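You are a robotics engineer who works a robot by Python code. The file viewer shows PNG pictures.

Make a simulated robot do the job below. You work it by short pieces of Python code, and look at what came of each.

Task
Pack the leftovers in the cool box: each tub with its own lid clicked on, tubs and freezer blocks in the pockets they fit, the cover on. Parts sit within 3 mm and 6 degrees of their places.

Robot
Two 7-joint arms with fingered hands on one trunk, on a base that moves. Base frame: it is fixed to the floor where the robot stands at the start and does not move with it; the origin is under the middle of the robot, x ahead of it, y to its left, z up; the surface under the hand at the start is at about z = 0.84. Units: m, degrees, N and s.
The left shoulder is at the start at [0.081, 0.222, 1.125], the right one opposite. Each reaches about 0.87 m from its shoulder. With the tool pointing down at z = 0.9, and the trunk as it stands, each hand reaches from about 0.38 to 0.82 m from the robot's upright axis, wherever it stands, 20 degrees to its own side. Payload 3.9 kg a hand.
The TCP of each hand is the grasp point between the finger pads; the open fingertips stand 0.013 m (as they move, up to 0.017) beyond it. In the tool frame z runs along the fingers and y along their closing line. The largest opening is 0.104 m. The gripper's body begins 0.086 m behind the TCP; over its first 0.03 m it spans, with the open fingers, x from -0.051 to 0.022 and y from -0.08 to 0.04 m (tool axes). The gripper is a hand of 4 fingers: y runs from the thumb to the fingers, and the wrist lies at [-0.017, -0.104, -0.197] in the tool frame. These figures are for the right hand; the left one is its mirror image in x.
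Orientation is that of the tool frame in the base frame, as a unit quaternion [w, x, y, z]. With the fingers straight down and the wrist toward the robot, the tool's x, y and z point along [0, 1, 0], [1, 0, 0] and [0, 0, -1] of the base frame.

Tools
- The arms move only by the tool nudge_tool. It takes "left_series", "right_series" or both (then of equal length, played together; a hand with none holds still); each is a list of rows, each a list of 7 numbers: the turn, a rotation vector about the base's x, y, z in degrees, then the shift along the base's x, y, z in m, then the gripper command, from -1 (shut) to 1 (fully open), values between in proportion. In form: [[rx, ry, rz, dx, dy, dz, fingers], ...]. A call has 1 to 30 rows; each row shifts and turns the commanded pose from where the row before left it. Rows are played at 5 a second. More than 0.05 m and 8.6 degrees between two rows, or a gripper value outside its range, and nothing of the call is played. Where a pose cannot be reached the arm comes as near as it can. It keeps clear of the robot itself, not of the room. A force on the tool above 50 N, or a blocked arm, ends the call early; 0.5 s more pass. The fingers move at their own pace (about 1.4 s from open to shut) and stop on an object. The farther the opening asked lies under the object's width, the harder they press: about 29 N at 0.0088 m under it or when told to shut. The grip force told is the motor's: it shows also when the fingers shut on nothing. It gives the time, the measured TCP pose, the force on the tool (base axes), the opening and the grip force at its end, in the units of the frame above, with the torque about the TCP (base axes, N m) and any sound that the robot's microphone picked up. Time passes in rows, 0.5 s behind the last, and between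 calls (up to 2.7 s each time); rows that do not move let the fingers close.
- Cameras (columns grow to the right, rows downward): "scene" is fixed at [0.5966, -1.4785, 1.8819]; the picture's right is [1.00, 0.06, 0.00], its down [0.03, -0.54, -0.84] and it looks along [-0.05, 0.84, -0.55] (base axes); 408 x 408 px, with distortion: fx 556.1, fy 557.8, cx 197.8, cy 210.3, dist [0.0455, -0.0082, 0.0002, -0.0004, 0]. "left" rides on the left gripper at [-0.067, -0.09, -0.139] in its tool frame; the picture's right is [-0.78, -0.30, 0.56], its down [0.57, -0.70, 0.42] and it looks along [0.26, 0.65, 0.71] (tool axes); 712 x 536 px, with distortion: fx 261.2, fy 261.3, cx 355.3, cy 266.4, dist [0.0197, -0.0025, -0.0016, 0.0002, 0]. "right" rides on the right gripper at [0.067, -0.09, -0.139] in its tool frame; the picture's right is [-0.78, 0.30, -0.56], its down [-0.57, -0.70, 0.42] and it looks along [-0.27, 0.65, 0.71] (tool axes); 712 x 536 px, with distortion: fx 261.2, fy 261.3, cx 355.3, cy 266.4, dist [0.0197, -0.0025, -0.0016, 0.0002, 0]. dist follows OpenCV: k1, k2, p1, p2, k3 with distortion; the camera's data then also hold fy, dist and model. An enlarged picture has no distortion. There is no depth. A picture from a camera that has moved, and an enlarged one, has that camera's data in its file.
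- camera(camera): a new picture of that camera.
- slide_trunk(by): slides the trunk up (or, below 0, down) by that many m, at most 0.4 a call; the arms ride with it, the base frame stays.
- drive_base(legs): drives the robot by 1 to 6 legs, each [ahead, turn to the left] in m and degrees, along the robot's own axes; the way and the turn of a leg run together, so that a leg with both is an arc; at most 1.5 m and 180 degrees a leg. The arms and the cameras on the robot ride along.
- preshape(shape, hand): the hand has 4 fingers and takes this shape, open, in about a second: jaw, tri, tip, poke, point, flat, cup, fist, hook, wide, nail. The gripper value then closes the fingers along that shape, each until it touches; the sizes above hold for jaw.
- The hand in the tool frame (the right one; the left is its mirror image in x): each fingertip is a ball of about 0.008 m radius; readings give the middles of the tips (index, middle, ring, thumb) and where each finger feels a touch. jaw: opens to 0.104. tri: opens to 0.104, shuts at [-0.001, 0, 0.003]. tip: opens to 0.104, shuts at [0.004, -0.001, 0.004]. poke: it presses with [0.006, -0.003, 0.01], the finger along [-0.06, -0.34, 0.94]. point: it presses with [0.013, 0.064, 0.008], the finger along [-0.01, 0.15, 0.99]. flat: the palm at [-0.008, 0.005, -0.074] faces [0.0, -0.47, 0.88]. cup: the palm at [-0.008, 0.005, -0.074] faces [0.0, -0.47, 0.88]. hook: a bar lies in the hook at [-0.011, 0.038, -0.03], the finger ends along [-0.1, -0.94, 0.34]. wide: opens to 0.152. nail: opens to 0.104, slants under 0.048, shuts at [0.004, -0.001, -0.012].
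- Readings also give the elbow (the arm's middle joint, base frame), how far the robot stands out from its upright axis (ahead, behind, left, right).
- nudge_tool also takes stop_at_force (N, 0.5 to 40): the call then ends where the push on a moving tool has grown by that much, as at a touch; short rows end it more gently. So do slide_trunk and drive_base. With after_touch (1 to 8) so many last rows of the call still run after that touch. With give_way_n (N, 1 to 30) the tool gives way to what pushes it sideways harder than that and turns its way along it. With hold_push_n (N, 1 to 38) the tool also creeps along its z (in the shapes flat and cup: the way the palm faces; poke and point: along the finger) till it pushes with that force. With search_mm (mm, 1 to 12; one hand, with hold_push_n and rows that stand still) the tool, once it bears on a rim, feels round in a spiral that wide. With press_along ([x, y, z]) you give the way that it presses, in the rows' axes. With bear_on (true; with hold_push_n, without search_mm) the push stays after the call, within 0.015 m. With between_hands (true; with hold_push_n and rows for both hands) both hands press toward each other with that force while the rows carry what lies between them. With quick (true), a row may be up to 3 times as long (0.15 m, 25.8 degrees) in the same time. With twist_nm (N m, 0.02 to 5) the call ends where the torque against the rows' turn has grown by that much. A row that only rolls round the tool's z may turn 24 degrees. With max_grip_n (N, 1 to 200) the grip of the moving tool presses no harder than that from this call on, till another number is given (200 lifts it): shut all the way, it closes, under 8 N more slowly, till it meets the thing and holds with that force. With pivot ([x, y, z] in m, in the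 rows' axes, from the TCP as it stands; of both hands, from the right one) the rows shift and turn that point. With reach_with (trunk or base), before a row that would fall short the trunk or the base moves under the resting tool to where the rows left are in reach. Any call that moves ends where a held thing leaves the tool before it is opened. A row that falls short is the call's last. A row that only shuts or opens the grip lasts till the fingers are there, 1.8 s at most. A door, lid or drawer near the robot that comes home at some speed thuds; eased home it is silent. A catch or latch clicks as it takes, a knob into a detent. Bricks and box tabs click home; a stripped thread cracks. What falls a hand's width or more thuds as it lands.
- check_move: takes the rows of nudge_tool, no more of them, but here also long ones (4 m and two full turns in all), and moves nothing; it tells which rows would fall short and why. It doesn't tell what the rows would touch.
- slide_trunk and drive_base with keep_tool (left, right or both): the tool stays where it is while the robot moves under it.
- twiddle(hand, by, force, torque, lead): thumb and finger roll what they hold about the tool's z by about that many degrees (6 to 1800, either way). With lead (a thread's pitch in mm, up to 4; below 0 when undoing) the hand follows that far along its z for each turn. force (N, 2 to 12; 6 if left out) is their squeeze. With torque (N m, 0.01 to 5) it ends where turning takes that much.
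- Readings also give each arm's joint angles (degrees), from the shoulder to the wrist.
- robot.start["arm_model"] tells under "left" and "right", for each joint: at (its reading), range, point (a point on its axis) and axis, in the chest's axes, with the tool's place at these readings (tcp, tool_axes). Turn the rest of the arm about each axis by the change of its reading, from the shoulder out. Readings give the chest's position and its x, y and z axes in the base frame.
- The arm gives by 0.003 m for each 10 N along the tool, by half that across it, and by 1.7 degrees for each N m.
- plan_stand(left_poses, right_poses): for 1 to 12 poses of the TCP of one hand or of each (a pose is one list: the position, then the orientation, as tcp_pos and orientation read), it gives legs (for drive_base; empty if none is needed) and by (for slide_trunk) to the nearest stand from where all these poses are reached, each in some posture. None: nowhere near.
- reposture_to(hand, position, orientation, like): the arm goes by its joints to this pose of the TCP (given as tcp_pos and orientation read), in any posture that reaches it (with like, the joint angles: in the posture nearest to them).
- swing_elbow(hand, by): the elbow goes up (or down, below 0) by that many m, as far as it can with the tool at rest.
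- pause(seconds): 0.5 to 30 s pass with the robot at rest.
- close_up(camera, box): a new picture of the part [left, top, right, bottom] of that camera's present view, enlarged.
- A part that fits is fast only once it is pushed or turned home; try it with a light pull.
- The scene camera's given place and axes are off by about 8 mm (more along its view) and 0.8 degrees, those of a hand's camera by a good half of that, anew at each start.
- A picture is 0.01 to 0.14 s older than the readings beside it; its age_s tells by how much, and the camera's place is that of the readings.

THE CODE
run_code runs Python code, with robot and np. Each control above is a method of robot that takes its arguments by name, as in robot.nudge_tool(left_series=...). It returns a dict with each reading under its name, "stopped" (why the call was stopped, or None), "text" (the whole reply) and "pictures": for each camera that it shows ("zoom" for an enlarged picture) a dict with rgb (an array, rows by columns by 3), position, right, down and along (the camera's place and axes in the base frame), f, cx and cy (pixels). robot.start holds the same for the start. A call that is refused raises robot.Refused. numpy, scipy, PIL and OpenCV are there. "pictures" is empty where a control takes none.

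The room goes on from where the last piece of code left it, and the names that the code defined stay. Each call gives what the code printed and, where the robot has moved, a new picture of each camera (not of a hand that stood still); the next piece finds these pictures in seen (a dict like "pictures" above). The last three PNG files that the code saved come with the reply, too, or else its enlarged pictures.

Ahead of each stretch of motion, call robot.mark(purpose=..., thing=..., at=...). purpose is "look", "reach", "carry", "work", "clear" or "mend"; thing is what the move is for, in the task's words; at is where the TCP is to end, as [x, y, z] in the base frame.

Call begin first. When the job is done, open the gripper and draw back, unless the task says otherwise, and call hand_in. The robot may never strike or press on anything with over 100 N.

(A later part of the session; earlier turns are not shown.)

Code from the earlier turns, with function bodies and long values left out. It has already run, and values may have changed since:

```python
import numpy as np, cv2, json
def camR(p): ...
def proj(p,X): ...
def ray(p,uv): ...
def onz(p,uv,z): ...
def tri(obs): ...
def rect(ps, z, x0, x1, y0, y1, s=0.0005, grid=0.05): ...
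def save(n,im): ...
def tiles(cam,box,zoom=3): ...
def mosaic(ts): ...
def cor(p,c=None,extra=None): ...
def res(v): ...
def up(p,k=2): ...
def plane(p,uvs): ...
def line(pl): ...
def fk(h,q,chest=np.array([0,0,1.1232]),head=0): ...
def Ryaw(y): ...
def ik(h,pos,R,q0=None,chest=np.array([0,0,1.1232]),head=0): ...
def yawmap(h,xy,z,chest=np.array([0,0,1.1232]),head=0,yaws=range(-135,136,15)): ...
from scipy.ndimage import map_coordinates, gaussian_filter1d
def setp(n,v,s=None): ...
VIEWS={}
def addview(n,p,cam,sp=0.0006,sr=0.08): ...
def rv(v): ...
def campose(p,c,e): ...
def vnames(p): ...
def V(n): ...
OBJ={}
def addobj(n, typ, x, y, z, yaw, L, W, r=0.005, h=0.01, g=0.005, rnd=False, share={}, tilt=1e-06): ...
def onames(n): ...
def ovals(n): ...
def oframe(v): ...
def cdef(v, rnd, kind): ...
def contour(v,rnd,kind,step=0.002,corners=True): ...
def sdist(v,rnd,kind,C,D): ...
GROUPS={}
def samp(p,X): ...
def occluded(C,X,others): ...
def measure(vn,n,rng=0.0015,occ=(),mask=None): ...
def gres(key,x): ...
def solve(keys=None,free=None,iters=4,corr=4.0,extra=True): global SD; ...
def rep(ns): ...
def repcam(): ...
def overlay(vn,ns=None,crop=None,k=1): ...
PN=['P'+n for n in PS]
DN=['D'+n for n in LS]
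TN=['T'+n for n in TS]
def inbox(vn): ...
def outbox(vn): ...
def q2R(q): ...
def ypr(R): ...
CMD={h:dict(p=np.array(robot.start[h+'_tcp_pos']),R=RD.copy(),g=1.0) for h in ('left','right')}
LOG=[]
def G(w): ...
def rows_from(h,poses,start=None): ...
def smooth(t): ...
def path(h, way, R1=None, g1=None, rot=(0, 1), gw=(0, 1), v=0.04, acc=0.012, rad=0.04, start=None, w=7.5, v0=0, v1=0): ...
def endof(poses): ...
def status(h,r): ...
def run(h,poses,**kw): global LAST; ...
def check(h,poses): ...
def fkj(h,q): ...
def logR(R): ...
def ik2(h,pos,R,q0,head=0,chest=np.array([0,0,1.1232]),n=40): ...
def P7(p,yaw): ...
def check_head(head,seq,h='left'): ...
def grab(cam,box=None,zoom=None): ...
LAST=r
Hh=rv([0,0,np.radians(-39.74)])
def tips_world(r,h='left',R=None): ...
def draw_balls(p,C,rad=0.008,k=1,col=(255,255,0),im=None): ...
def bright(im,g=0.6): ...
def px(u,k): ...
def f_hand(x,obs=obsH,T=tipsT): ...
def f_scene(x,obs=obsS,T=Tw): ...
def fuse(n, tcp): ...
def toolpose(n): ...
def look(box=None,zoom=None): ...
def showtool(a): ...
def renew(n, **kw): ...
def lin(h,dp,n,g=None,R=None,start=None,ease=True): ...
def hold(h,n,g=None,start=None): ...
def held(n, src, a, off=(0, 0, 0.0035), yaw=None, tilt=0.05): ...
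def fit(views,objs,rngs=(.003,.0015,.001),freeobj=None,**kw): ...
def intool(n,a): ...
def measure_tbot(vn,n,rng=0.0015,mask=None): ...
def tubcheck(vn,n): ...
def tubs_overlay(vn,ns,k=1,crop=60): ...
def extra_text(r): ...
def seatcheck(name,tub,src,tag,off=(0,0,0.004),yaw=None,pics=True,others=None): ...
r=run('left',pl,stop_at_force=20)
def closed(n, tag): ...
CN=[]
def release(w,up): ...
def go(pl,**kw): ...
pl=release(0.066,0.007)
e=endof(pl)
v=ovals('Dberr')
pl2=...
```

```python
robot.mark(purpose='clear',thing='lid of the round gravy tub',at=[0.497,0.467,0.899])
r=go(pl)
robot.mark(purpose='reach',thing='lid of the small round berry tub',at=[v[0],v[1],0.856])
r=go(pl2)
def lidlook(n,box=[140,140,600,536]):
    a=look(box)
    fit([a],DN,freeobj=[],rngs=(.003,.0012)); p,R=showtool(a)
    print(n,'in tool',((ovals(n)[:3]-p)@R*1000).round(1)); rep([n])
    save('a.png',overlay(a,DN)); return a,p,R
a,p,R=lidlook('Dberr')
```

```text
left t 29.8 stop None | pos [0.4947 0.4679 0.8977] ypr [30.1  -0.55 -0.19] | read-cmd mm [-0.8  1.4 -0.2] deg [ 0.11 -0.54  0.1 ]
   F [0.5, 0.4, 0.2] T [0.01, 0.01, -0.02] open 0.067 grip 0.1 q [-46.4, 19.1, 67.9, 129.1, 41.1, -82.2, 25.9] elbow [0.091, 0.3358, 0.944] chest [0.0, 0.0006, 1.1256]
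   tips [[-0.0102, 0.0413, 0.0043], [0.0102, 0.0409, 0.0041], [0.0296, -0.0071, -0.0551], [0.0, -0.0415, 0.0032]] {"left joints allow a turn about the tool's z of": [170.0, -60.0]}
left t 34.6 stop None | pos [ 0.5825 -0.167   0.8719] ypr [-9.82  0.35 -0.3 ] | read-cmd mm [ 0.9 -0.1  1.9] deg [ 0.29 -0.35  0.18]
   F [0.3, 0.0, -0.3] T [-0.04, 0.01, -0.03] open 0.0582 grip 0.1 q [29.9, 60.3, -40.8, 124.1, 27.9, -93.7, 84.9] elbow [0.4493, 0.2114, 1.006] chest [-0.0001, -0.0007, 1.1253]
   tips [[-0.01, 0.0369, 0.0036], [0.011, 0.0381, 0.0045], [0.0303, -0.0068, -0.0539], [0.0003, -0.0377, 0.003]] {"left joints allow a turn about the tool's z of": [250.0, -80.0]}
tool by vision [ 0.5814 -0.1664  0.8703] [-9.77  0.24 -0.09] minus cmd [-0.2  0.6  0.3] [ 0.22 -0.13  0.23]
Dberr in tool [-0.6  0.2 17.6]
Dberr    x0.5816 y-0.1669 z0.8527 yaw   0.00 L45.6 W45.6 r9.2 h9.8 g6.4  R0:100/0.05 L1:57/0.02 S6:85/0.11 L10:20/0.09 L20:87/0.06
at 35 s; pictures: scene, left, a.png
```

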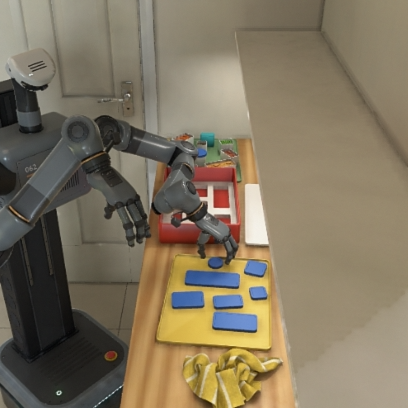

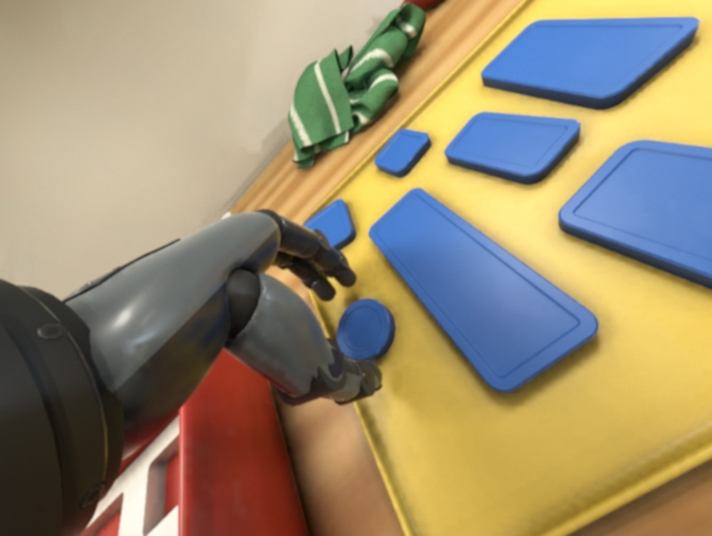

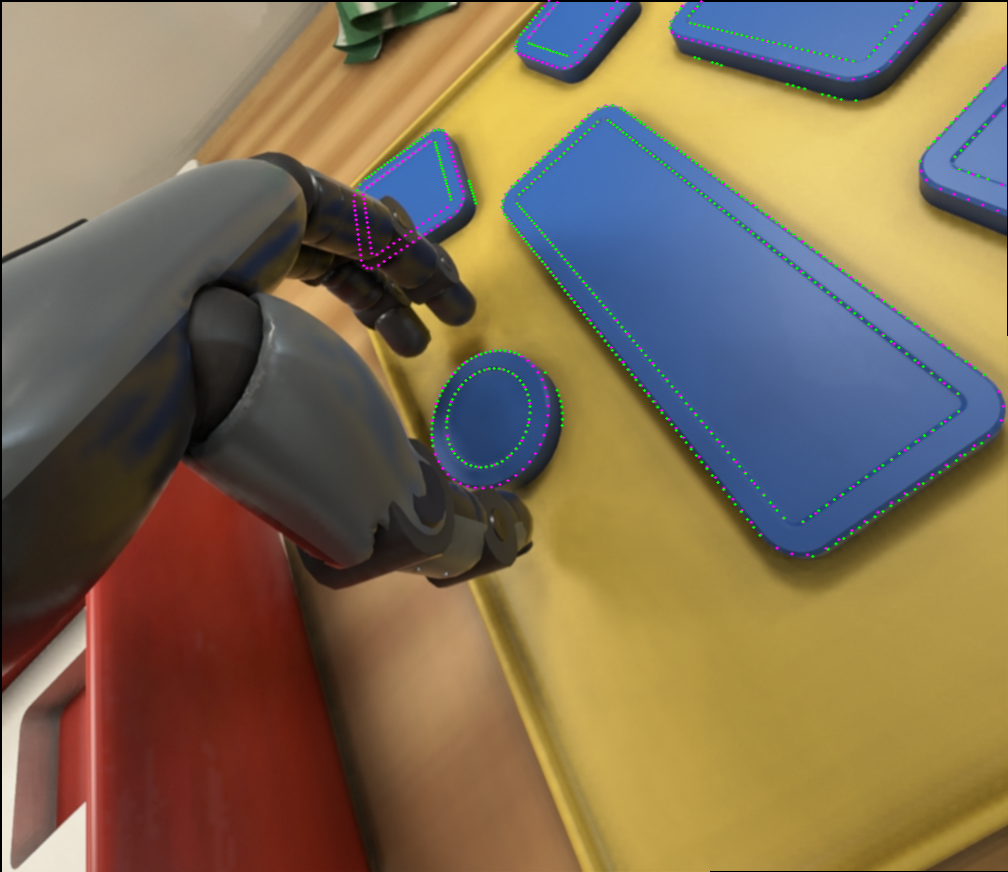

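```python
def lidgrasp(n,a,wopen,wgrip,off=(0,0),zt=0.0036,yaw=None):
    p,R=toolpose(a); v=ovals(n); Rw=Ryaw(ypr(CMD['left']['R'])[0] if yaw is None else yaw)
    want=v[:3]-Rw@np.array([off[0],off[1],zt]); d=want-p
    Rn=rv(0.7*logR(Rw@R.T))@CMD['left']['R']
    pl=lin('left',[d[0],d[1],d[2]*0.35],1,R=Rn); pl+=lin('left',[0,0,d[2]*0.65],3,G(wopen),start=endof(pl)); pl+=hold('left',1,start=endof(pl)); pl+=hold('left',3,G(wgrip),start=endof(pl))
    print('shift mm',(d*1000).round(1)); return go(pl)
r=lidgrasp('Dberr',a,0.055,0.0355,yaw=-10)
def griplook(n,tag,off=(0,0,0.0036),yaw=None):
    a=look([140,140,600,536]); fit([a],[m for m in DN if m!=n],freeobj=[],rngs=(.003,.0012)); showtool(a)
    held(tag,n,a,off=off,yaw=yaw); fit([a],[tag]); rep([tag]); intool(tag,a); save('a.png',tubs_overlay(a,[tag],2,120)); return a
a=griplook('Dberr','Hberr0')
```

```text
shift mm [  0.2  -0.6 -14. ]
left t 36.6 stop None | pos [ 0.5814 -0.1672  0.8576] ypr [-10.39  -0.22  -0.26] | read-cmd mm [-0.4  0.3  1.6] deg [-0.11 -0.31 -0.23]
   F [-0.2, 0.0, 2.8] T [0.02, 0.1, -0.02] open 0.0395 grip 20.4 q [28.8, 59.8, -41.7, 123.1, 26.4, -91.6, 85.1] elbow [0.4498, 0.2129, 0.9993] chest [-0.0005, -0.0006, 1.1253]
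   tips [[-0.009, 0.0256, 0.0039], [0.0114, 0.0252, 0.0038], [0.0296, -0.0072, -0.0552], [0.0003, -0.0307, 0.0036]] {'left_mean force': [-0.46, 0.23, 2.33], 'left_touch': [[-0.008, 0.0209, 0.0044], [0.0086, 0.0202, 0.0044], None, [-0.0004, -0.0257, 0.0048]], 'right_mean force': [-0.05, 0.01, -0.11], "left joints allow a turn about the tool's z of": [250.0, -80.0]}
tool by vision [ 0.5815 -0.1675  0.8568] [-10.13  -0.14  -0.11] minus cmd [-0.2 -0.   0.8] [-0.   -0.17  0.03]
Hberr0   x0.5798 y-0.1665 z0.8532 yaw -10.13 L45.6 W45.6 r9.2 h9.8 g6.4 tilt -1.0 0.6 L21:59/0.01
Hberr0 in tool [ 0.7  -1.93  3.58] rot vs tool (base axes) [-0.85  0.65 -0.  ] sd [0.94, 0.39, 1.36, 0.0, 0.82, 0.99]
at 37 s; pictures: scene, left, a.png
```

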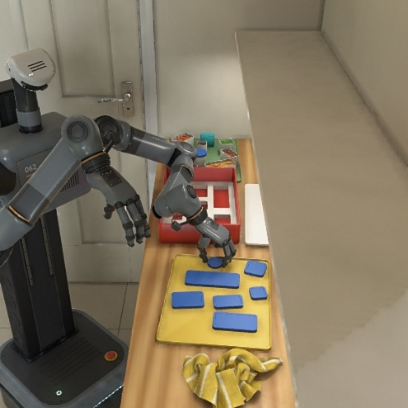

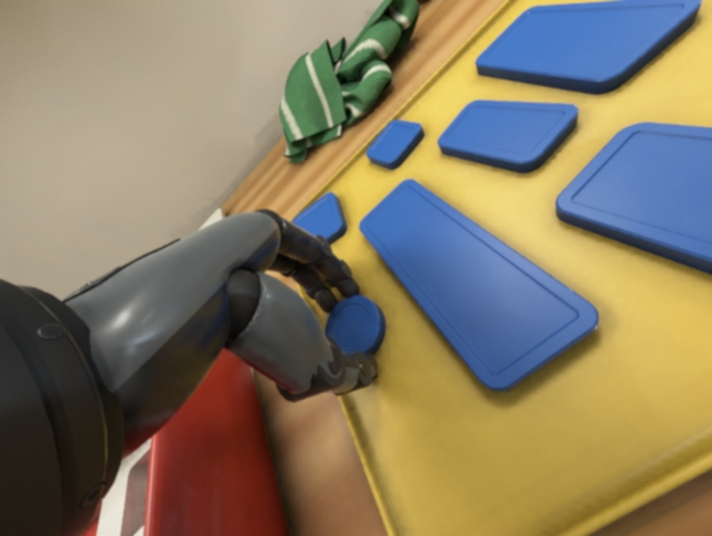

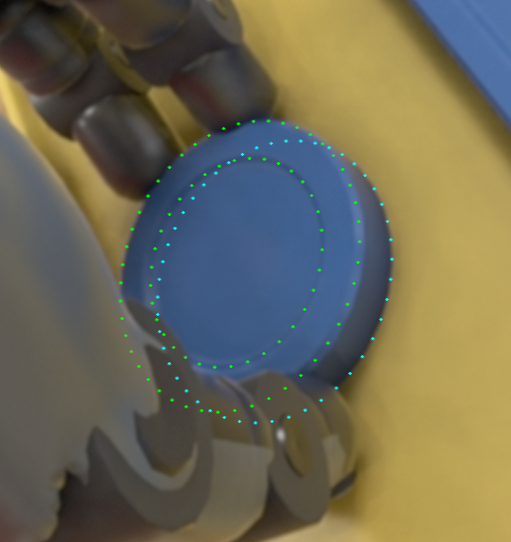

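```python
setp('blk.z',.888,.01);setp('blk.h',.044,.004);setp('blk.L',.058,.002);setp('blk.W',.030,.002);setp('blk.r',.005,.002)
sh={'z':'blk.z','h':'blk.h','L':'blk.L','W':'blk.W','r':'blk.r'}
c=onz(V('L0'),[(665,995)],.888)[0]; print(c); addobj('B1','block',c[0],c[1],.888,90,.058,.03,share=sh)
c=onz(V('S4'),[(288,73)],.888)[0]; print(c); addobj('B2','block',c[0],c[1],.888,90,.058,.03,share=sh)
vs_=['L0','L12','L14','S0','S4','S13','S15']
fn={OBJ[n]['n'][k] for n in('B1','B2') for k in ('x','y','z','yaw','h')}
for rng in (.005,.003,.002):
    for vn in vs_:
        for n in ('B1','B2'): measure(vn,n,rng,occ=TN if n=='B2' else (),mask=outbox(vn) if vn[0]=='S' else None)
    solve(keys=[k for k in GROUPS if k[1] in('B1','B2')],free=lambda m:m in fn,extra=False)
rep(['B1','B2'])
save('a.png',tubs_overlay('L0',['B1'],3,100));save('b.png',tubs_overlay('S4',['B2'],6,150));save('c.png',tubs_overlay('S13',['B1','Tberr'],3,100))
for k in [k for k in GROUPS if k[1] in('B1','B2')]: GROUPS.pop(k)
```

```text
[0.41431378 0.34421395 0.888     ]
[0.52146447 0.64677935 0.888     ]
B1       x0.4143 y0.3442 z0.8744 yaw  90.00 L58.0 W30.0 r5.0 h37.2 g5.0  
B2       x0.5216 y0.6778 z0.8744 yaw  86.35 L58.0 W30.0 r5.0 h37.2 g5.0  S0:23/0.50 S4:27/0.49 S13:15/0.45 S15:13/0.81
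at 37 s; pictures: a.png, b.png, c.png
```

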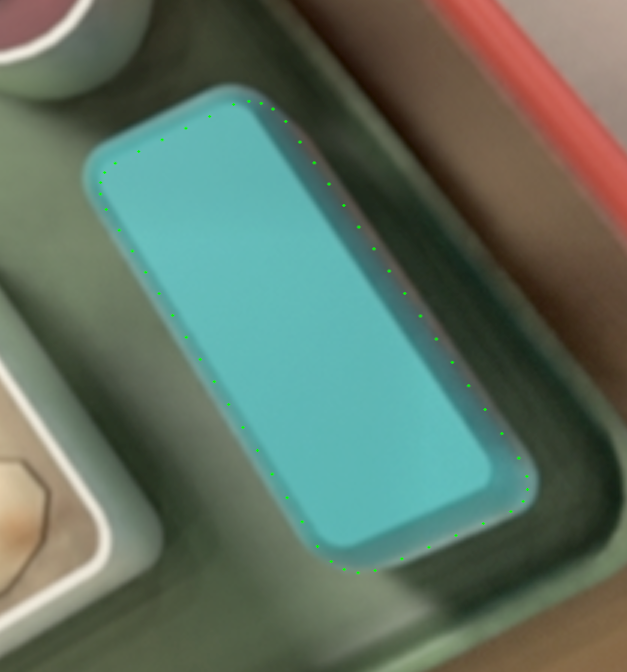

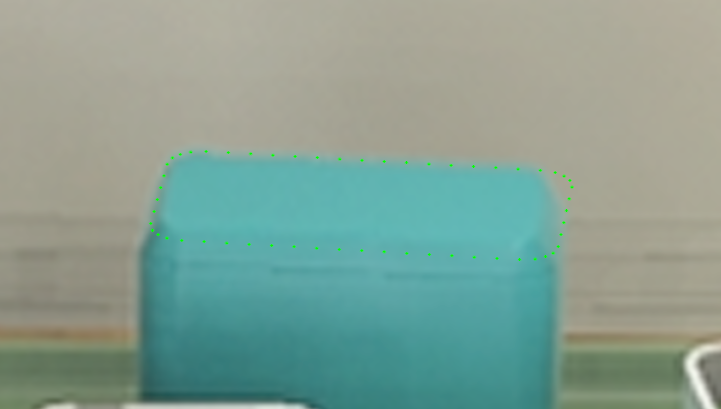

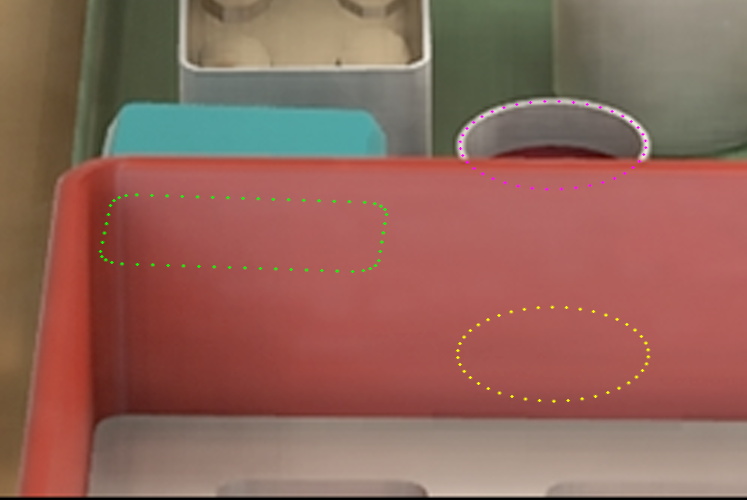

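```python
print(tri([(V('L0'),(603,945)),(V('L12'),(829,728)),(V('S13'),(134,276))]))
print(tri([(V('L0'),(678,1070)),(V('S13'),(52,274.5))]))
for z in (.895,.898,.901):
    print(z,onz(V('L0'),[(603,945),(645,922),(728,1049),(678,1070)],z)[:,:2].round(4).tolist())
save('a.png',np.hstack([rect(V(n),0.898,0.37,0.51,0.30,0.42,s=0.0003,grid=0.02) for n in ('L0','L12','S13')]))
save('b.png',np.hstack([rect(V(n),0.898,0.47,0.58,0.56,0.70,s=0.0003,grid=0.02) for n in ('L0','S4')]))
```

```text
(array([0.43990297, 0.35451012, 0.89892435]), [array([-1.7, -0.7]), array([2.6, 2.2]), array([-0.4,  0.3])])
(array([0.38889447, 0.35552688, 0.89781065]), [array([0.5, 0.6]), array([ 0.4, -0. ])])
0.895 [[0.44, 0.3544], [0.4407, 0.3336], [0.3889, 0.3347], [0.3892, 0.3558]]
0.898 [[0.4395, 0.3542], [0.4403, 0.3334], [0.3889, 0.3345], [0.3891, 0.3555]]
0.901 [[0.4391, 0.3539], [0.4398, 0.3333], [0.3888, 0.3344], [0.389, 0.3552]]
at 37 s; pictures: a.png, b.png
```

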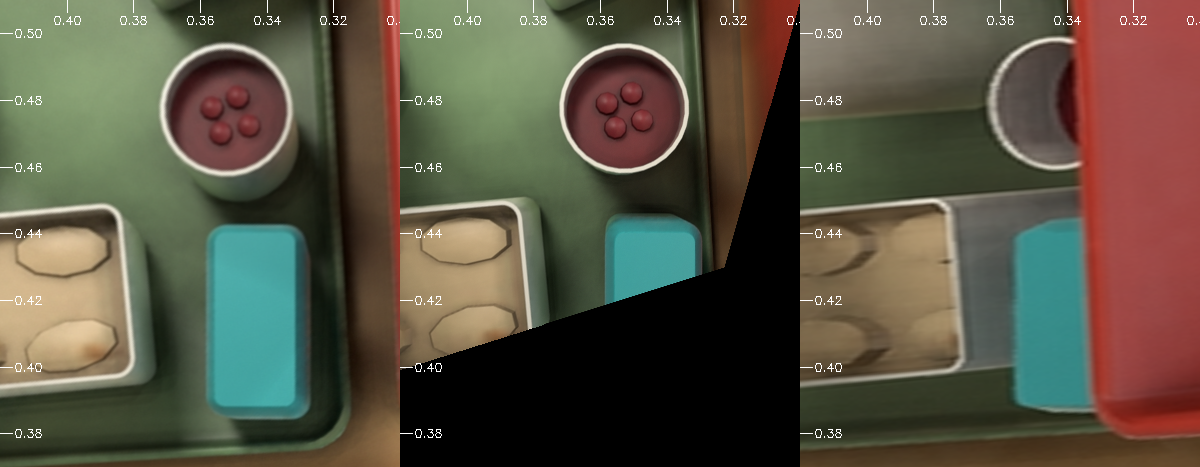

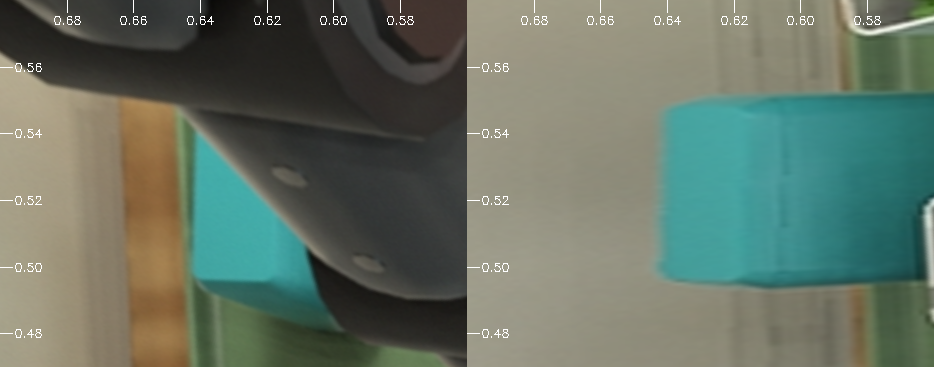

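```python
addobj('B1','block',.4145,.3444,.898,89,.058,.03,share=sh); addobj('B2','block',.523,.629,.898,87,.058,.03,share=sh); setp('blk.z',.898,.002); setp('blk.h',.054,.003)
def rel(tag,a):
    p,R=toolpose(a); o,Ro=oframe(ovals(tag)); return (o-p)@R, (np.degrees(ovals(tag)[3])-ypr(R)[0]+45)%90-45
def carry_lid(n,off,yaw,mid=None,hov=0.007,rot=(0.08,0.92),pre=None):
    t=ovals('T'+n); R1=Ryaw(yaw); tgt=t[:3]+[0,0,0.0098+hov]-R1@off; c=CMD['left']['p']
    way=[(c[0],c[1],0.955)]+(mid or [(0.64,0.0,0.962),(0.63,0.25,0.962)])+[(tgt[0],tgt[1],0.955),tuple(tgt)]
    rad=[0.07]+[0.12]*(len(way)-3)+[0.035]
    return path('left',way,R1,rad=rad,v=0.048,acc=0.014,rot=rot)
def show(pl):
    sh_=Hh@np.array([0.081,0.222,0])+[0,0,1.125]
    for p,R,g in pl: print(p.round(3),ypr(R)[0],'wrist dist %.3f'%np.linalg.norm(p+R@[0.017,-0.104,-0.197]-sh_))
off,dy=rel('Hberr0',a); DN.remove('Dberr')
pl=carry_lid('berr',off,-32,mid=[(0.63,0.05,0.962),(0.59,0.25,0.962)]); show(pl)
robot.mark(purpose='carry',thing='lid of the small round berry tub',at=[*ovals('Tberr')[:2],0.899])
r=go(pl)
def seatcheck(n,tag,off,yaw=None,pics=True,hide=()):
    tub='T'+n; a=look([200,100,712,536]); s_=grab('scene',[160,118,245,186],6)
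    fit([a],[m for m in TN+CN if m!=tub]+[m for m in PN],freeobj=[],rngs=(.003,.0012),mask=None); showtool(a)
    print('   anchors',{k[1]+k[2][0]:len(GROUPS[k]['uv']) for k in GROUPS if k[0]==a})
    held(tag,'D'+n,a,off=off,yaw=yaw); fit([a],[tag]); rep([tag]); fit([a,s_],[tag],rngs=(.0012,)); rep([tag]); intool(tag,a)
    d=ovals(tub)-ovals(tag); print('tub - lid',(d[:3]*1000).round(2),'yaw',round((np.degrees(d[3])+45)%90-45,2))
    if pics: save('a.png',tubs_overlay(a,[tub,tag],2)); save('b.png',tubs_overlay(s_,[tub,tag],4))
    return a,s_
```

```text
[ 0.582 -0.168  0.864] -10.16 wrist dist 0.380
[ 0.582 -0.168  0.885] -10.16 wrist dist 0.377
[ 0.583 -0.163  0.917] -10.32 wrist dist 0.372
[ 0.586 -0.146  0.942] -11.05 wrist dist 0.364
[ 0.593 -0.117  0.955] -12.02 wrist dist 0.352
[ 0.602 -0.074  0.958] -13.59 wrist dist 0.339
[ 0.612 -0.028  0.959] -15.51 wrist dist 0.330
[0.618 0.018 0.961] -17.62 wrist dist 0.325
[0.619 0.065 0.961] -19.85 wrist dist 0.325
[0.616 0.112 0.962] -22.12 wrist dist 0.327
[0.608 0.158 0.962] -24.36 wrist dist 0.333
[0.596 0.203 0.962] -26.48 wrist dist 0.341
[0.577 0.246 0.961] -28.42 wrist dist 0.349
[0.55  0.285 0.959] -30.1 wrist dist 0.354
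[0.519 0.315 0.957] -31.37 wrist dist 0.355
[0.495 0.337 0.954] -32.0 wrist dist 0.358
[0.483 0.348 0.941] -32.0 wrist dist 0.359
[0.48  0.351 0.921] -32.0 wrist dist 0.360
[0.48  0.351 0.913] -32.0 wrist dist 0.360
left t 40.8 stop None | pos [0.4806 0.3513 0.9134] ypr [-31.85  -0.17  -0.3 ] | read-cmd mm [1.  0.2 0.1] deg [-0.3  -0.17  0.15]
   F [0.1, 0.4, 0.0] T [0.0, 0.03, -0.01] open 0.0373 grip 6.1 q [-47.2, 20.7, 74.9, 133.7, 82.6, -89.2, -25.0] elbow [0.0902, 0.3447, 0.9525] chest [0.0002, -0.0007, 1.124]
   tips [[-0.0087, 0.0257, 0.0034], [0.0114, 0.0252, 0.0038], [0.0303, -0.0048, -0.064], [0.0003, -0.0307, 0.0036]] {'left_touch': [[-0.0067, 0.0203, 0.0038], [0.0086, 0.0202, 0.0051], None, [0.0004, -0.0245, 0.0029]], "left joints allow a turn about the tool's z of": [120.0, -30.0]}
at 41 s; pictures: scene, left
```

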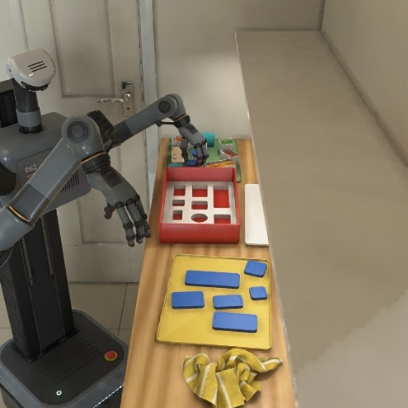

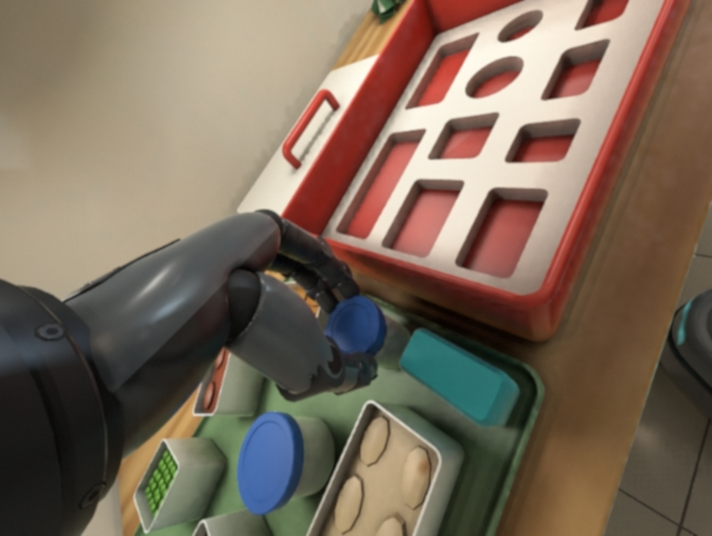

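```python
def seatcheck(n,tag,off,yaw=None,pics=True):
    tub='T'+n; a=look([200,100,712,536]); s_=grab('scene',[160,118,245,186],6)
    fn={f'v{a}.{i}' for i in range(6)}
    for rng in (.003,.0012):
        for m in TN+CN:
            if m!=tub: measure(a,m,rng,occ=['B1','B2'])
        for m in PN: measure(a,m,rng,mask=inbox(a))
        solve(keys=[k for k in GROUPS if k[0]==a],free=lambda m:m in fn,iters=3,extra=False)
    showtool(a); print('   anchors',{k[1]+'.'+k[2][0]:len(GROUPS[k]['uv']) for k in GROUPS if k[0]==a})
    held(tag,'D'+n,a,off=off,yaw=yaw); fit([a],[tag]); rep([tag]); fit([a,s_],[tag],rngs=(.0012,),mask=None); rep([tag]); intool(tag,a)
    d=ovals(tub)-ovals(tag); print('tub - lid',(d[:3]*1000).round(2),'yaw',round((np.degrees(d[3])+45)%90-45,2))
    if pics: save('a.png',tubs_overlay(a,[tub,tag],2)); save('b.png',tubs_overlay(s_,[tub,tag],4))
    return a,s_
a,s_=seatcheck('berr','Hberr1',off)
```

```text
tool by vision [0.4799 0.3511 0.9134] [-31.9   -0.1   -0.25] minus cmd [0.3 0.  0.1] [-0.22 -0.16  0.1 ]
   anchors {'Tdump.r': 76, 'Tcrk.r': 12, 'Tsaus.r': 35, 'Toli.r': 6, 'Cgrav.t': 40, 'Cgrav.b': 24, 'Cgrav.g': 65, 'Pdump.t': 194, 'Pcrk.t': 30, 'Pcar.t': 126, 'Psaus.t': 106, 'Ppeas.t': 96, 'Poli.t': 72}
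Hberr1   x0.4791 y0.3531 z0.9089 yaw -31.90 L45.6 W45.6 r9.2 h9.8 g6.4 tilt -1.0 1.4 L22:38/0.02
Hberr1   x0.4791 y0.3531 z0.9090 yaw -31.90 L45.6 W45.6 r9.2 h9.8 g6.4 tilt -0.9 1.4 L22:38/0.01 S23:20/0.21
Hberr1 in tool [ 1.28 -1.72  4.4 ] rot vs tool (base axes) [-0.65  1.59 -0.  ] sd [0.28, 0.15, 0.29, 0.0, 1.03, 0.62]
tub - lid [ -0.77  -0.4  -16.06] yaw 31.9
at 41 s; pictures: a.png, b.png
```

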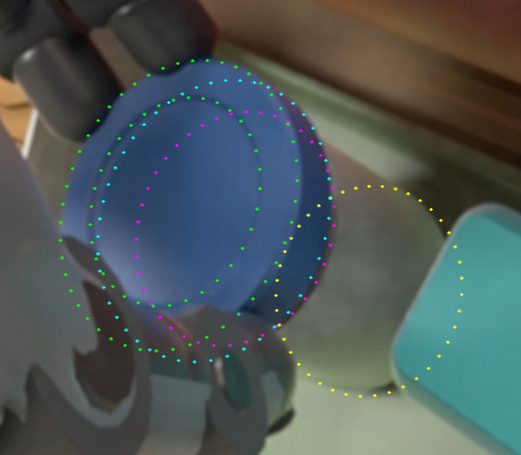

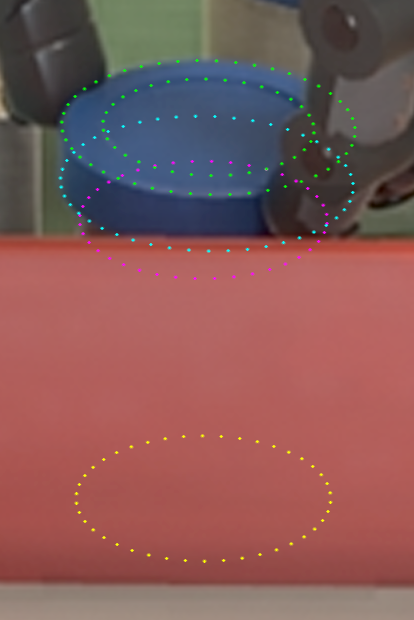

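```python
_measure1=measure
def measure(vn,n,rng=0.0015,occ=(),mask=None):
    # for a lid in the hand: gate by where the fingers are, not by colour
    if not (n[0]=='H' and OBJ[n]['typ']=='lid' and VIEWS[vn]['cam']=='left'): return _measure1(vn,n,rng,occ,mask)
    p=V(vn); o=OBJ[n]; v=ovals(n); C=p['position']; tp,tR=toolpose(vn); tot=0
    tips=np.array(VIEWS[vn].get('tips',LAST['left_fingertips']))[[0,1,3]]; VIEWS[vn].setdefault('tips',LAST['left_fingertips'])
    caps=[(tips[0],tips[0]+[0,.006,-.05],.0095),(tips[1],tips[1]+[0,.006,-.05],.0095),(tips[2],tips[2]+[0,-.006,-.022],.0105),(tips[2]+[0,-.006,-.022],np.array([0,-.045,-.05]),.0125),(np.array([0,-.045,-.055]),np.array([0,-.03,-.085]),.0185)]
    B=np.vstack([np.c_[np.linspace(a_,b_,12)@tR.T+tp,np.full(12,r_)] for a_,b_,r_ in caps])
    for kind in ('top','bot','groove'):
        X,N=contour(v,o['rnd'],kind,0.0015); T=np.cross(N,oframe(v)[1][:,2]); st=0.0001; s=np.arange(-rng-.0018,rng+.0018+1e-9,st)
        Gd=X[:,None,None]+N[:,None,None]*s[None,:,None,None]+T[:,None,None]*np.linspace(-.0008,.0008,5)[None,None,:,None]
        im,ok=samp(p,Gd); im=im.mean(2); ok=ok.all((1,2)); k=np.arange(len(X))
        D=X-C; D/=np.linalg.norm(D,axis=1,keepdims=True); W_=B[None,:,:3]-C; dist=np.linalg.norm(W_-(W_*D[:,None]).sum(-1,keepdims=True)*D[:,None],axis=-1)
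        ok&=(dist>B[:,3]).all(1)
        tv=proj(p,X+T*1e-3)-proj(p,X); nv=proj(p,X+N*1e-3)-proj(p,X); ppm=np.abs(tv[:,0]*nv[:,1]-tv[:,1]*nv[:,0])/np.linalg.norm(tv,axis=1)/p['f']
        facing=-(D*N).sum(1); at=lambda i,d: im[k,np.clip(i+int(round(d/st)),0,len(s)-1)]; bl=lambda c:(c[:,2]-c[:,0])/(c[:,2]+c[:,0]+10)
        if kind=='groove':
            g=gaussian_filter1d(np.log(im.mean(2)+5),3,axis=1,order=2); i=np.where(np.abs(s)<=rng,g,-1e9).argmax(1)
            good=(g[k,i]>0.0004)&(bl(at(i,-.0015))>.1)&(bl(at(i,.0015))>.1)
        else:
            g=-gaussian_filter1d(im[...,2]-im[...,0],2.5,axis=1,order=1); i=np.where(np.abs(s)<=rng,g,-1e9).argmax(1)
            good=(g[k,i]>1.0)&(bl(at(i,-.0013))>.08)&(bl(at(i,.0013))<.06)&((facing<-0.02) if kind=='top' else (facing>0.05))
        good&=ok&(np.abs(s[i])<rng-1.5*st); key=(vn,n,kind)
        if good.sum()<4: GROUPS.pop(key,None); continue
        uv=proj(p,(X+N*s[i][:,None])[good]); GROUPS[key]=dict(uv=uv,d=np.c_[(uv-[p['cx'],p['cy']])/p['f'],np.ones(len(uv))],sig=np.hypot(0.0009/ppm[good],0.2)*1e-3); tot+=good.sum()
    return tot
fit([a,s_],['Hberr1'],rngs=(.0015,.001)); rep(['Hberr1']); intool('Hberr1',a); save('c.png',overlay(a,['Hberr1'],crop=80,k=3))
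def correct(n,tag,a,gap,rows=3,tiltgain=0.7,start=None):
    t=ovals('T'+n); v=ovals(tag); p,R=toolpose(a)
    dyaw=0 if OBJ[tag]['rnd'] else np.radians((np.degrees(t[3]-v[3])+45)%90-45)
    dR=rv([-v[4]*tiltgain,-v[5]*tiltgain,0])@rv([0,0,dyaw])
    d=t[:3]+[0,0,0.0098+gap]-(p+dR@(v[:3]-p)); print('correction mm',(d*1000).round(2),'deg',np.degrees(logR(dR)).round(2))
    return lin('left',d,rows,R=dR@CMD['left']['R'])
r=go(correct('berr','Hberr1',a,0.0015,2,tiltgain=0.5))
off,_=rel('Hberr1',a); a,s_=seatcheck('berr','Hberr2',off)
```

```text
Hberr1   x0.4789 y0.3531 z0.9091 yaw -31.90 L45.6 W45.6 r9.2 h9.8 g6.4 tilt -1.6 1.5 L22:88/0.09 S23:18/0.26
Hberr1 in tool [ 1.16 -1.93  4.26] rot vs tool (base axes) [-1.35  1.67 -0.  ] sd [0.22, 0.12, 0.26, 0.0, 0.76, 0.42]
correction mm [-0.58 -0.46 -4.92] deg [ 0.78 -0.75  0.  ]
left t 41.7 stop None | pos [0.4805 0.3514 0.9095] ypr [-31.95   1.1   -0.61] | read-cmd mm [1.5 0.7 1.1] deg [-0.17 -0.35  0.05]
   F [0.1, -0.1, -0.6] T [-0.03, -0.01, 0.0] open 0.0373 grip 6.3 q [-47.1, 19.6, 74.0, 134.6, 81.0, -88.2, -25.8] elbow [0.0888, 0.3438, 0.9494] chest [0.0003, -0.0007, 1.124]
   tips [[-0.0087, 0.0257, 0.0034], [0.0114, 0.0252, 0.0038], [0.0303, -0.0048, -0.064], [0.0003, -0.0307, 0.0036]] {'left_touch': [[-0.0073, 0.0203, 0.0041], [0.0084, 0.0196, 0.0056], None, [0.0013, -0.0244, 0.0019]], "left joints allow a turn about the tool's z of": [120.0, -30.0]}
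tool by vision [0.4802 0.3504 0.9088] [-31.97   1.08  -0.43] minus cmd [ 1.1 -0.3  0.4] [-0.1  -0.18  0.03]
   anchors {'Tdump.r': 74, 'Tcrk.r': 12, 'Tsaus.r': 34, 'Cgrav.t': 37, 'Cgrav.b': 22, 'Cgrav.g': 56, 'Pdump.t': 194, 'Pcrk.t': 11, 'Pcar.t': 126, 'Psaus.t': 106, 'Ppeas.t': 96, 'Poli.t': 72}
Hberr2   x0.4789 y0.3524 z0.9050 yaw -31.97 L45.6 W45.6 r9.2 h9.8 g6.4 tilt -0.5 1.2 L24:85/0.02
Hberr2   x0.4792 y0.3524 z0.9046 yaw -31.97 L45.6 W45.6 r9.2 h9.8 g6.4 tilt -0.4 0.9 L24:85/0.04 S25:12/0.23
Hberr2 in tool [ 1.13 -1.96  4.17] rot vs tool (base axes) [-1.13  1.88  0.  ] sd [0.31, 0.12, 0.38, 0.0, 0.79, 0.48]
tub - lid [ -0.82   0.33 -11.71] yaw 31.97
at 42 s; pictures: scene, left, c.png, a.png, b.png
```

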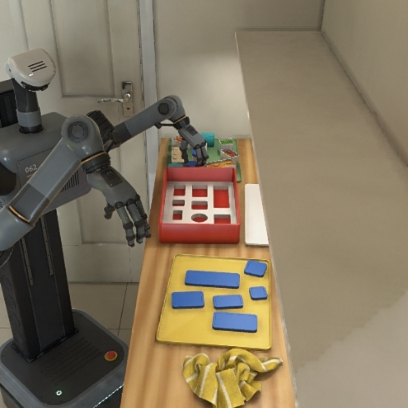

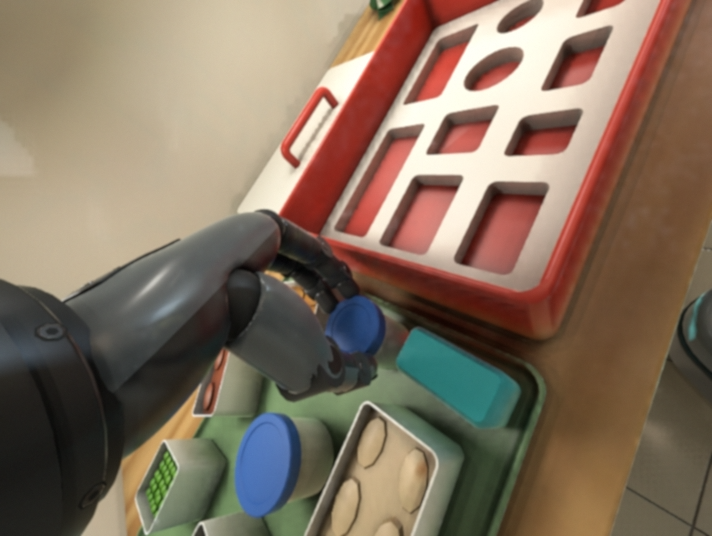

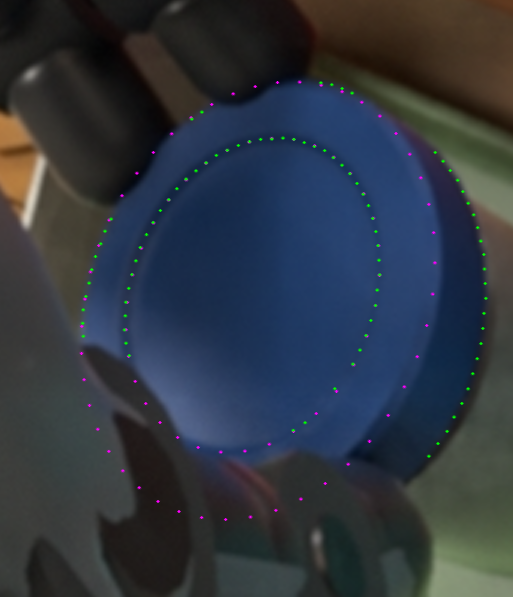

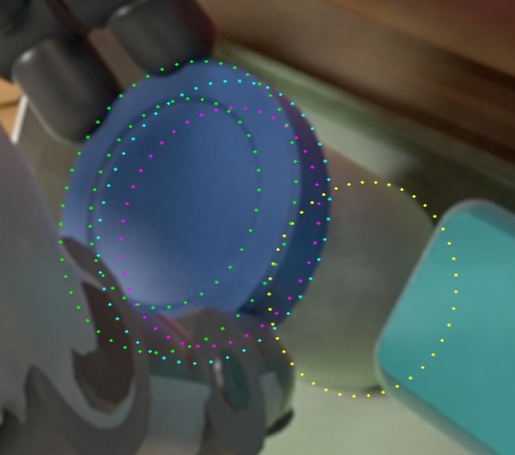

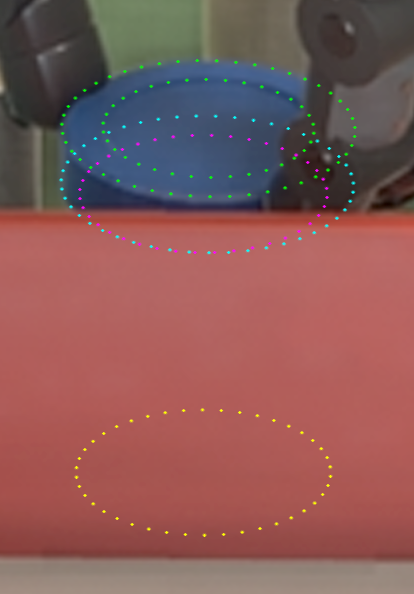

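```python
def seton(n,tag,a,force=3.5,gain=1.0,tiltgain=0.0):
    t=ovals('T'+n); v=ovals(tag); gap=v[2]-t[2]-0.0098
    pl=correct(n,tag,a,gap-0.0006,1,tiltgain=tiltgain); pl+=hold('left',1,start=endof(pl))
    D=gap-0.0006+0.0098-0.0037+0.0018
    pl+=lin('left',[0,0,-D],int(np.ceil(D/0.0013)),start=endof(pl),ease=False); pl+=hold('left',1,start=endof(pl))
    robot.mark(purpose='work',thing=LIDNAME[n],at=[t[0],t[1],0.899])
    return run('left',pl,stop_at_force=force)
LIDNAME={'berr':'lid of the small round berry tub','grav':'lid of the round gravy tub','dump':'lid of the long dumpling tub','crk':'lid of the cracker tub','car':'lid of the carrot tub','saus':'lid of the sausage tub','peas':'lid of the square pea tub','oli':'lid of the small square olive tub'}
r=seton('berr','Hberr2',a)
a,s_=seatcheck('berr','Hberr3',off-[0,0,0.0005])
```

```text
correction mm [-0.82  0.33 -0.6 ] deg [0. 0. 0.]
left t 44.5 stop stopped in row 11 (left hand): the force on the tool changed by as much as was asked; the commanded pose now lies on the row's line, as far along as the tool got | pos [0.4792 0.3513 0.9015] ypr [-31.95   1.1   -0.61] | read-cmd mm [1.  0.3 2.9] deg [-0.17 -0.35  0.05]
   F [-0.5, 1.6, 1.5] T [0.03, 0.0, -0.03] open 0.0376 grip 6.5 q [-47.1, 18.6, 72.9, 134.5, 80.1, -87.5, -26.7] elbow [0.0872, 0.336, 0.9505] chest [-0.0, -0.0009, 1.124]
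   tips [[-0.0087, 0.0257, 0.0034], [0.0114, 0.0252, 0.0038], [0.0303, -0.0048, -0.064], [0.0003, -0.0307, 0.0036]] {'left_touch': [[-0.0072, 0.0208, 0.0046], [0.009, 0.0205, 0.0051], None, [0.0013, -0.0247, 0.0027]], "left joints allow a turn about the tool's z of": [130.0, -30.0], 'stopped in row 11 (left hand)': "the force on the tool changed by as much as was asked; the commanded pose now lies on the row's line, as far along as the tool got"}
TEXT ['time: 44.5', 'left_tcp_pos: [0.4792, 0.3513, 0.9015]', 'left_orientation: [0.0, 0.874, 0.485, 0.011]']
tool by vision [0.4792 0.3502 0.9006] [-31.98   1.08  -0.48] minus cmd [-0.  -1.1 -0.9] [-0.12 -0.22  0.02]
   anchors {'Tdump.r': 73, 'Tcrk.r': 14, 'Tsaus.r': 28, 'Cgrav.t': 37, 'Cgrav.b': 23, 'Cgrav.g': 53, 'Pdump.t': 194, 'Pcar.t': 126, 'Psaus.t': 106, 'Ppeas.t': 81, 'Poli.t': 65}
Hberr3   x0.4779 y0.3524 z0.8971 yaw -31.98 L45.6 W45.6 r9.2 h9.8 g6.4 tilt 0.0 0.5 L26:84/0.01
Hberr3   x0.4782 y0.3524 z0.8968 yaw -31.98 L45.6 W45.6 r9.2 h9.8 g6.4 tilt 0.1 0.3 L26:83/0.03 S27:20/0.25
Hberr3 in tool [ 1.27 -1.98  3.8 ] rot vs tool (base axes) [-0.59  1.31 -0.  ] sd [0.22, 0.12, 0.26, 0.0, 0.8, 0.42]
tub - lid [ 0.14  0.32 -3.86] yaw 31.98
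at 44 s; pictures: scene, left, a.png, b.png
```

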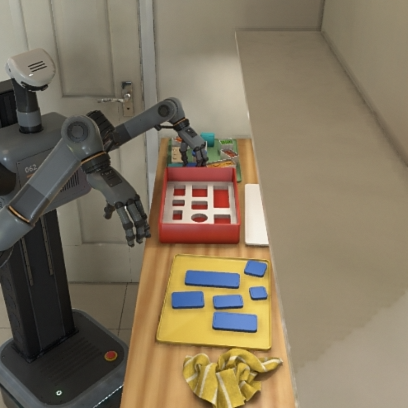

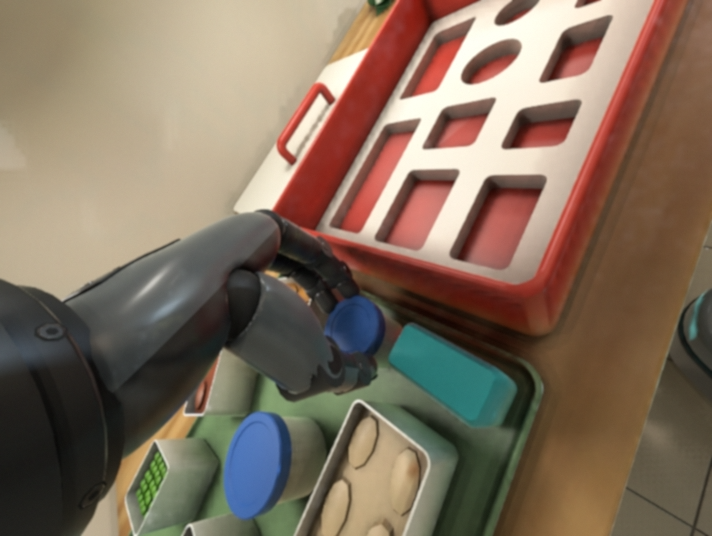

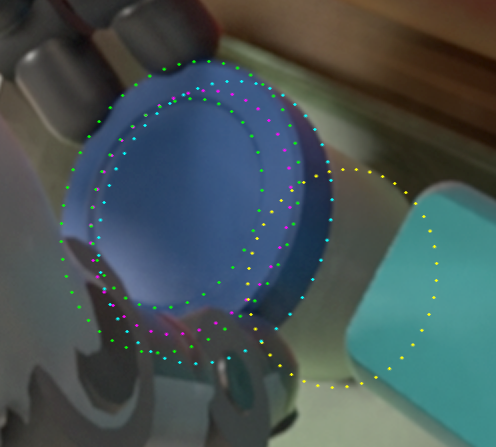

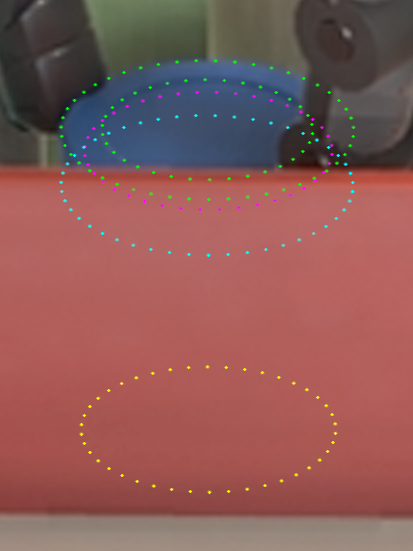

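```python
import re
CMD['left']['p']=np.r_[LOG[-1][1]['p'][:2],0.9008]
def run(h,poses,**kw):
    global LAST
    assert len(poses)<=30,len(poses)
    c0=dict(CMD[h]); r=robot.nudge_tool(**{h+'_series':rows_from(h,poses)},**kw); LAST=r; CMD[h]=endof(poses)
    if r['stopped']:
        m=re.search(r'row (\d+)',r['stopped']); i=min(int(m.group(1))-1,len(poses)-1) if m else len(poses)-1
        P=[c0['p']]+[q[0] for q in poses]; j=i+1
        while j>1 and np.linalg.norm(P[j]-P[j-1])<1e-7: j-=1
        d=P[j]-P[j-1]; d=d/(np.linalg.norm(d)+1e-12); x=np.array(r[h+'_tcp_pos'])
        CMD[h]=dict(p=P[j]+d*((x-P[j])@d),R=poses[i][1],g=poses[i][2])
    LOG.append((h,dict(CMD[h]),{k:v for k,v in r.items() if k!='pictures'}))
    p=np.array(r[h+'_tcp_pos']); R=q2R(r[h+'_orientation'])
    print('t',r['time'],'STOP:' if r['stopped'] else '',(r['stopped'] or '')[:150],'HEARD '+str(r['heard']) if 'heard' in r else '')
    print('   pos',p,'ypr',ypr(R),'read-cmd',np.round((p-CMD[h]['p'])*1000,1),'F',r[h+'_force'],'mean',r.get(h+'_mean force'),'T',r[h+'_wrist_torque'],'open',r[h+'_opening'],'grip',r[h+'_finger_force'])
    print('   q',r[h+'_joint angles'],'elbow',r[h+'_elbow'],'touch',r.get(h+'_touch'))
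    other=[l for l in extra_text(r) if not l.startswith(('heard','stopped'))]
    if other: print('   ',other)
    return r
def press(wgrip,D=0.0095,force=16):
    pl=[(p,R,G(wgrip)) for p,R,g in lin('left',[0,0,-D],8,ease=False)]; pl+=hold('left',1,start=endof(pl))
    return run('left',pl,stop_at_force=force)
r=press(0.0295)
a,s_=seatcheck('berr','Hberr4',off-[0,0,0.0015])
```

```text
t 46.5   HEARD snap
   pos [0.478  0.3504 0.8962] ypr [-32.01   1.56  -0.73] read-cmd [-0.2 -0.6  4.9] F [1.2, 1.0, 13.8] mean None T [0.06, 0.01, 0.01] open 0.0354 grip 18.5
   q [-47.0, 18.0, 72.2, 134.6, 79.2, -86.8, -27.4] elbow [0.082, 0.3355, 0.949] touch [[-0.0071, 0.0191, 0.0027], [0.0097, 0.0195, 0.0031], None, [0.0013, -0.0242, 0.0021]]
tool by vision [0.4787 0.3499 0.8966] [-31.98   1.54  -0.65] minus cmd [ 0.5 -1.1  5.3] [ 0.18 -0.61  0.02]
   anchors {'Tdump.r': 72, 'Tcrk.r': 9, 'Tsaus.r': 19, 'Cgrav.t': 33, 'Cgrav.b': 22, 'Cgrav.g': 46, 'Pdump.t': 194, 'Pcar.t': 126, 'Psaus.t': 106, 'Ppeas.t': 69, 'Poli.t': 53}
Hberr4   x0.4781 y0.3525 z0.8957 yaw -31.98 L45.6 W45.6 r9.2 h9.8 g6.4 tilt -0.1 0.2 L28:67/0.00
Hberr4   x0.4782 y0.3525 z0.8955 yaw -31.98 L45.6 W45.6 r9.2 h9.8 g6.4 tilt -0.0 0.0 L28:67/0.02 S29:20/0.35
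Hberr4 in tool [ 1.95 -1.83  1.17] rot vs tool (base axes) [-1.    1.38 -0.01] sd [0.24, 0.13, 0.28, 0.0, 0.97, 0.51]
tub - lid [ 0.17  0.21 -2.58] yaw 31.98
at 46 s; pictures: scene, left, a.png, b.png
```

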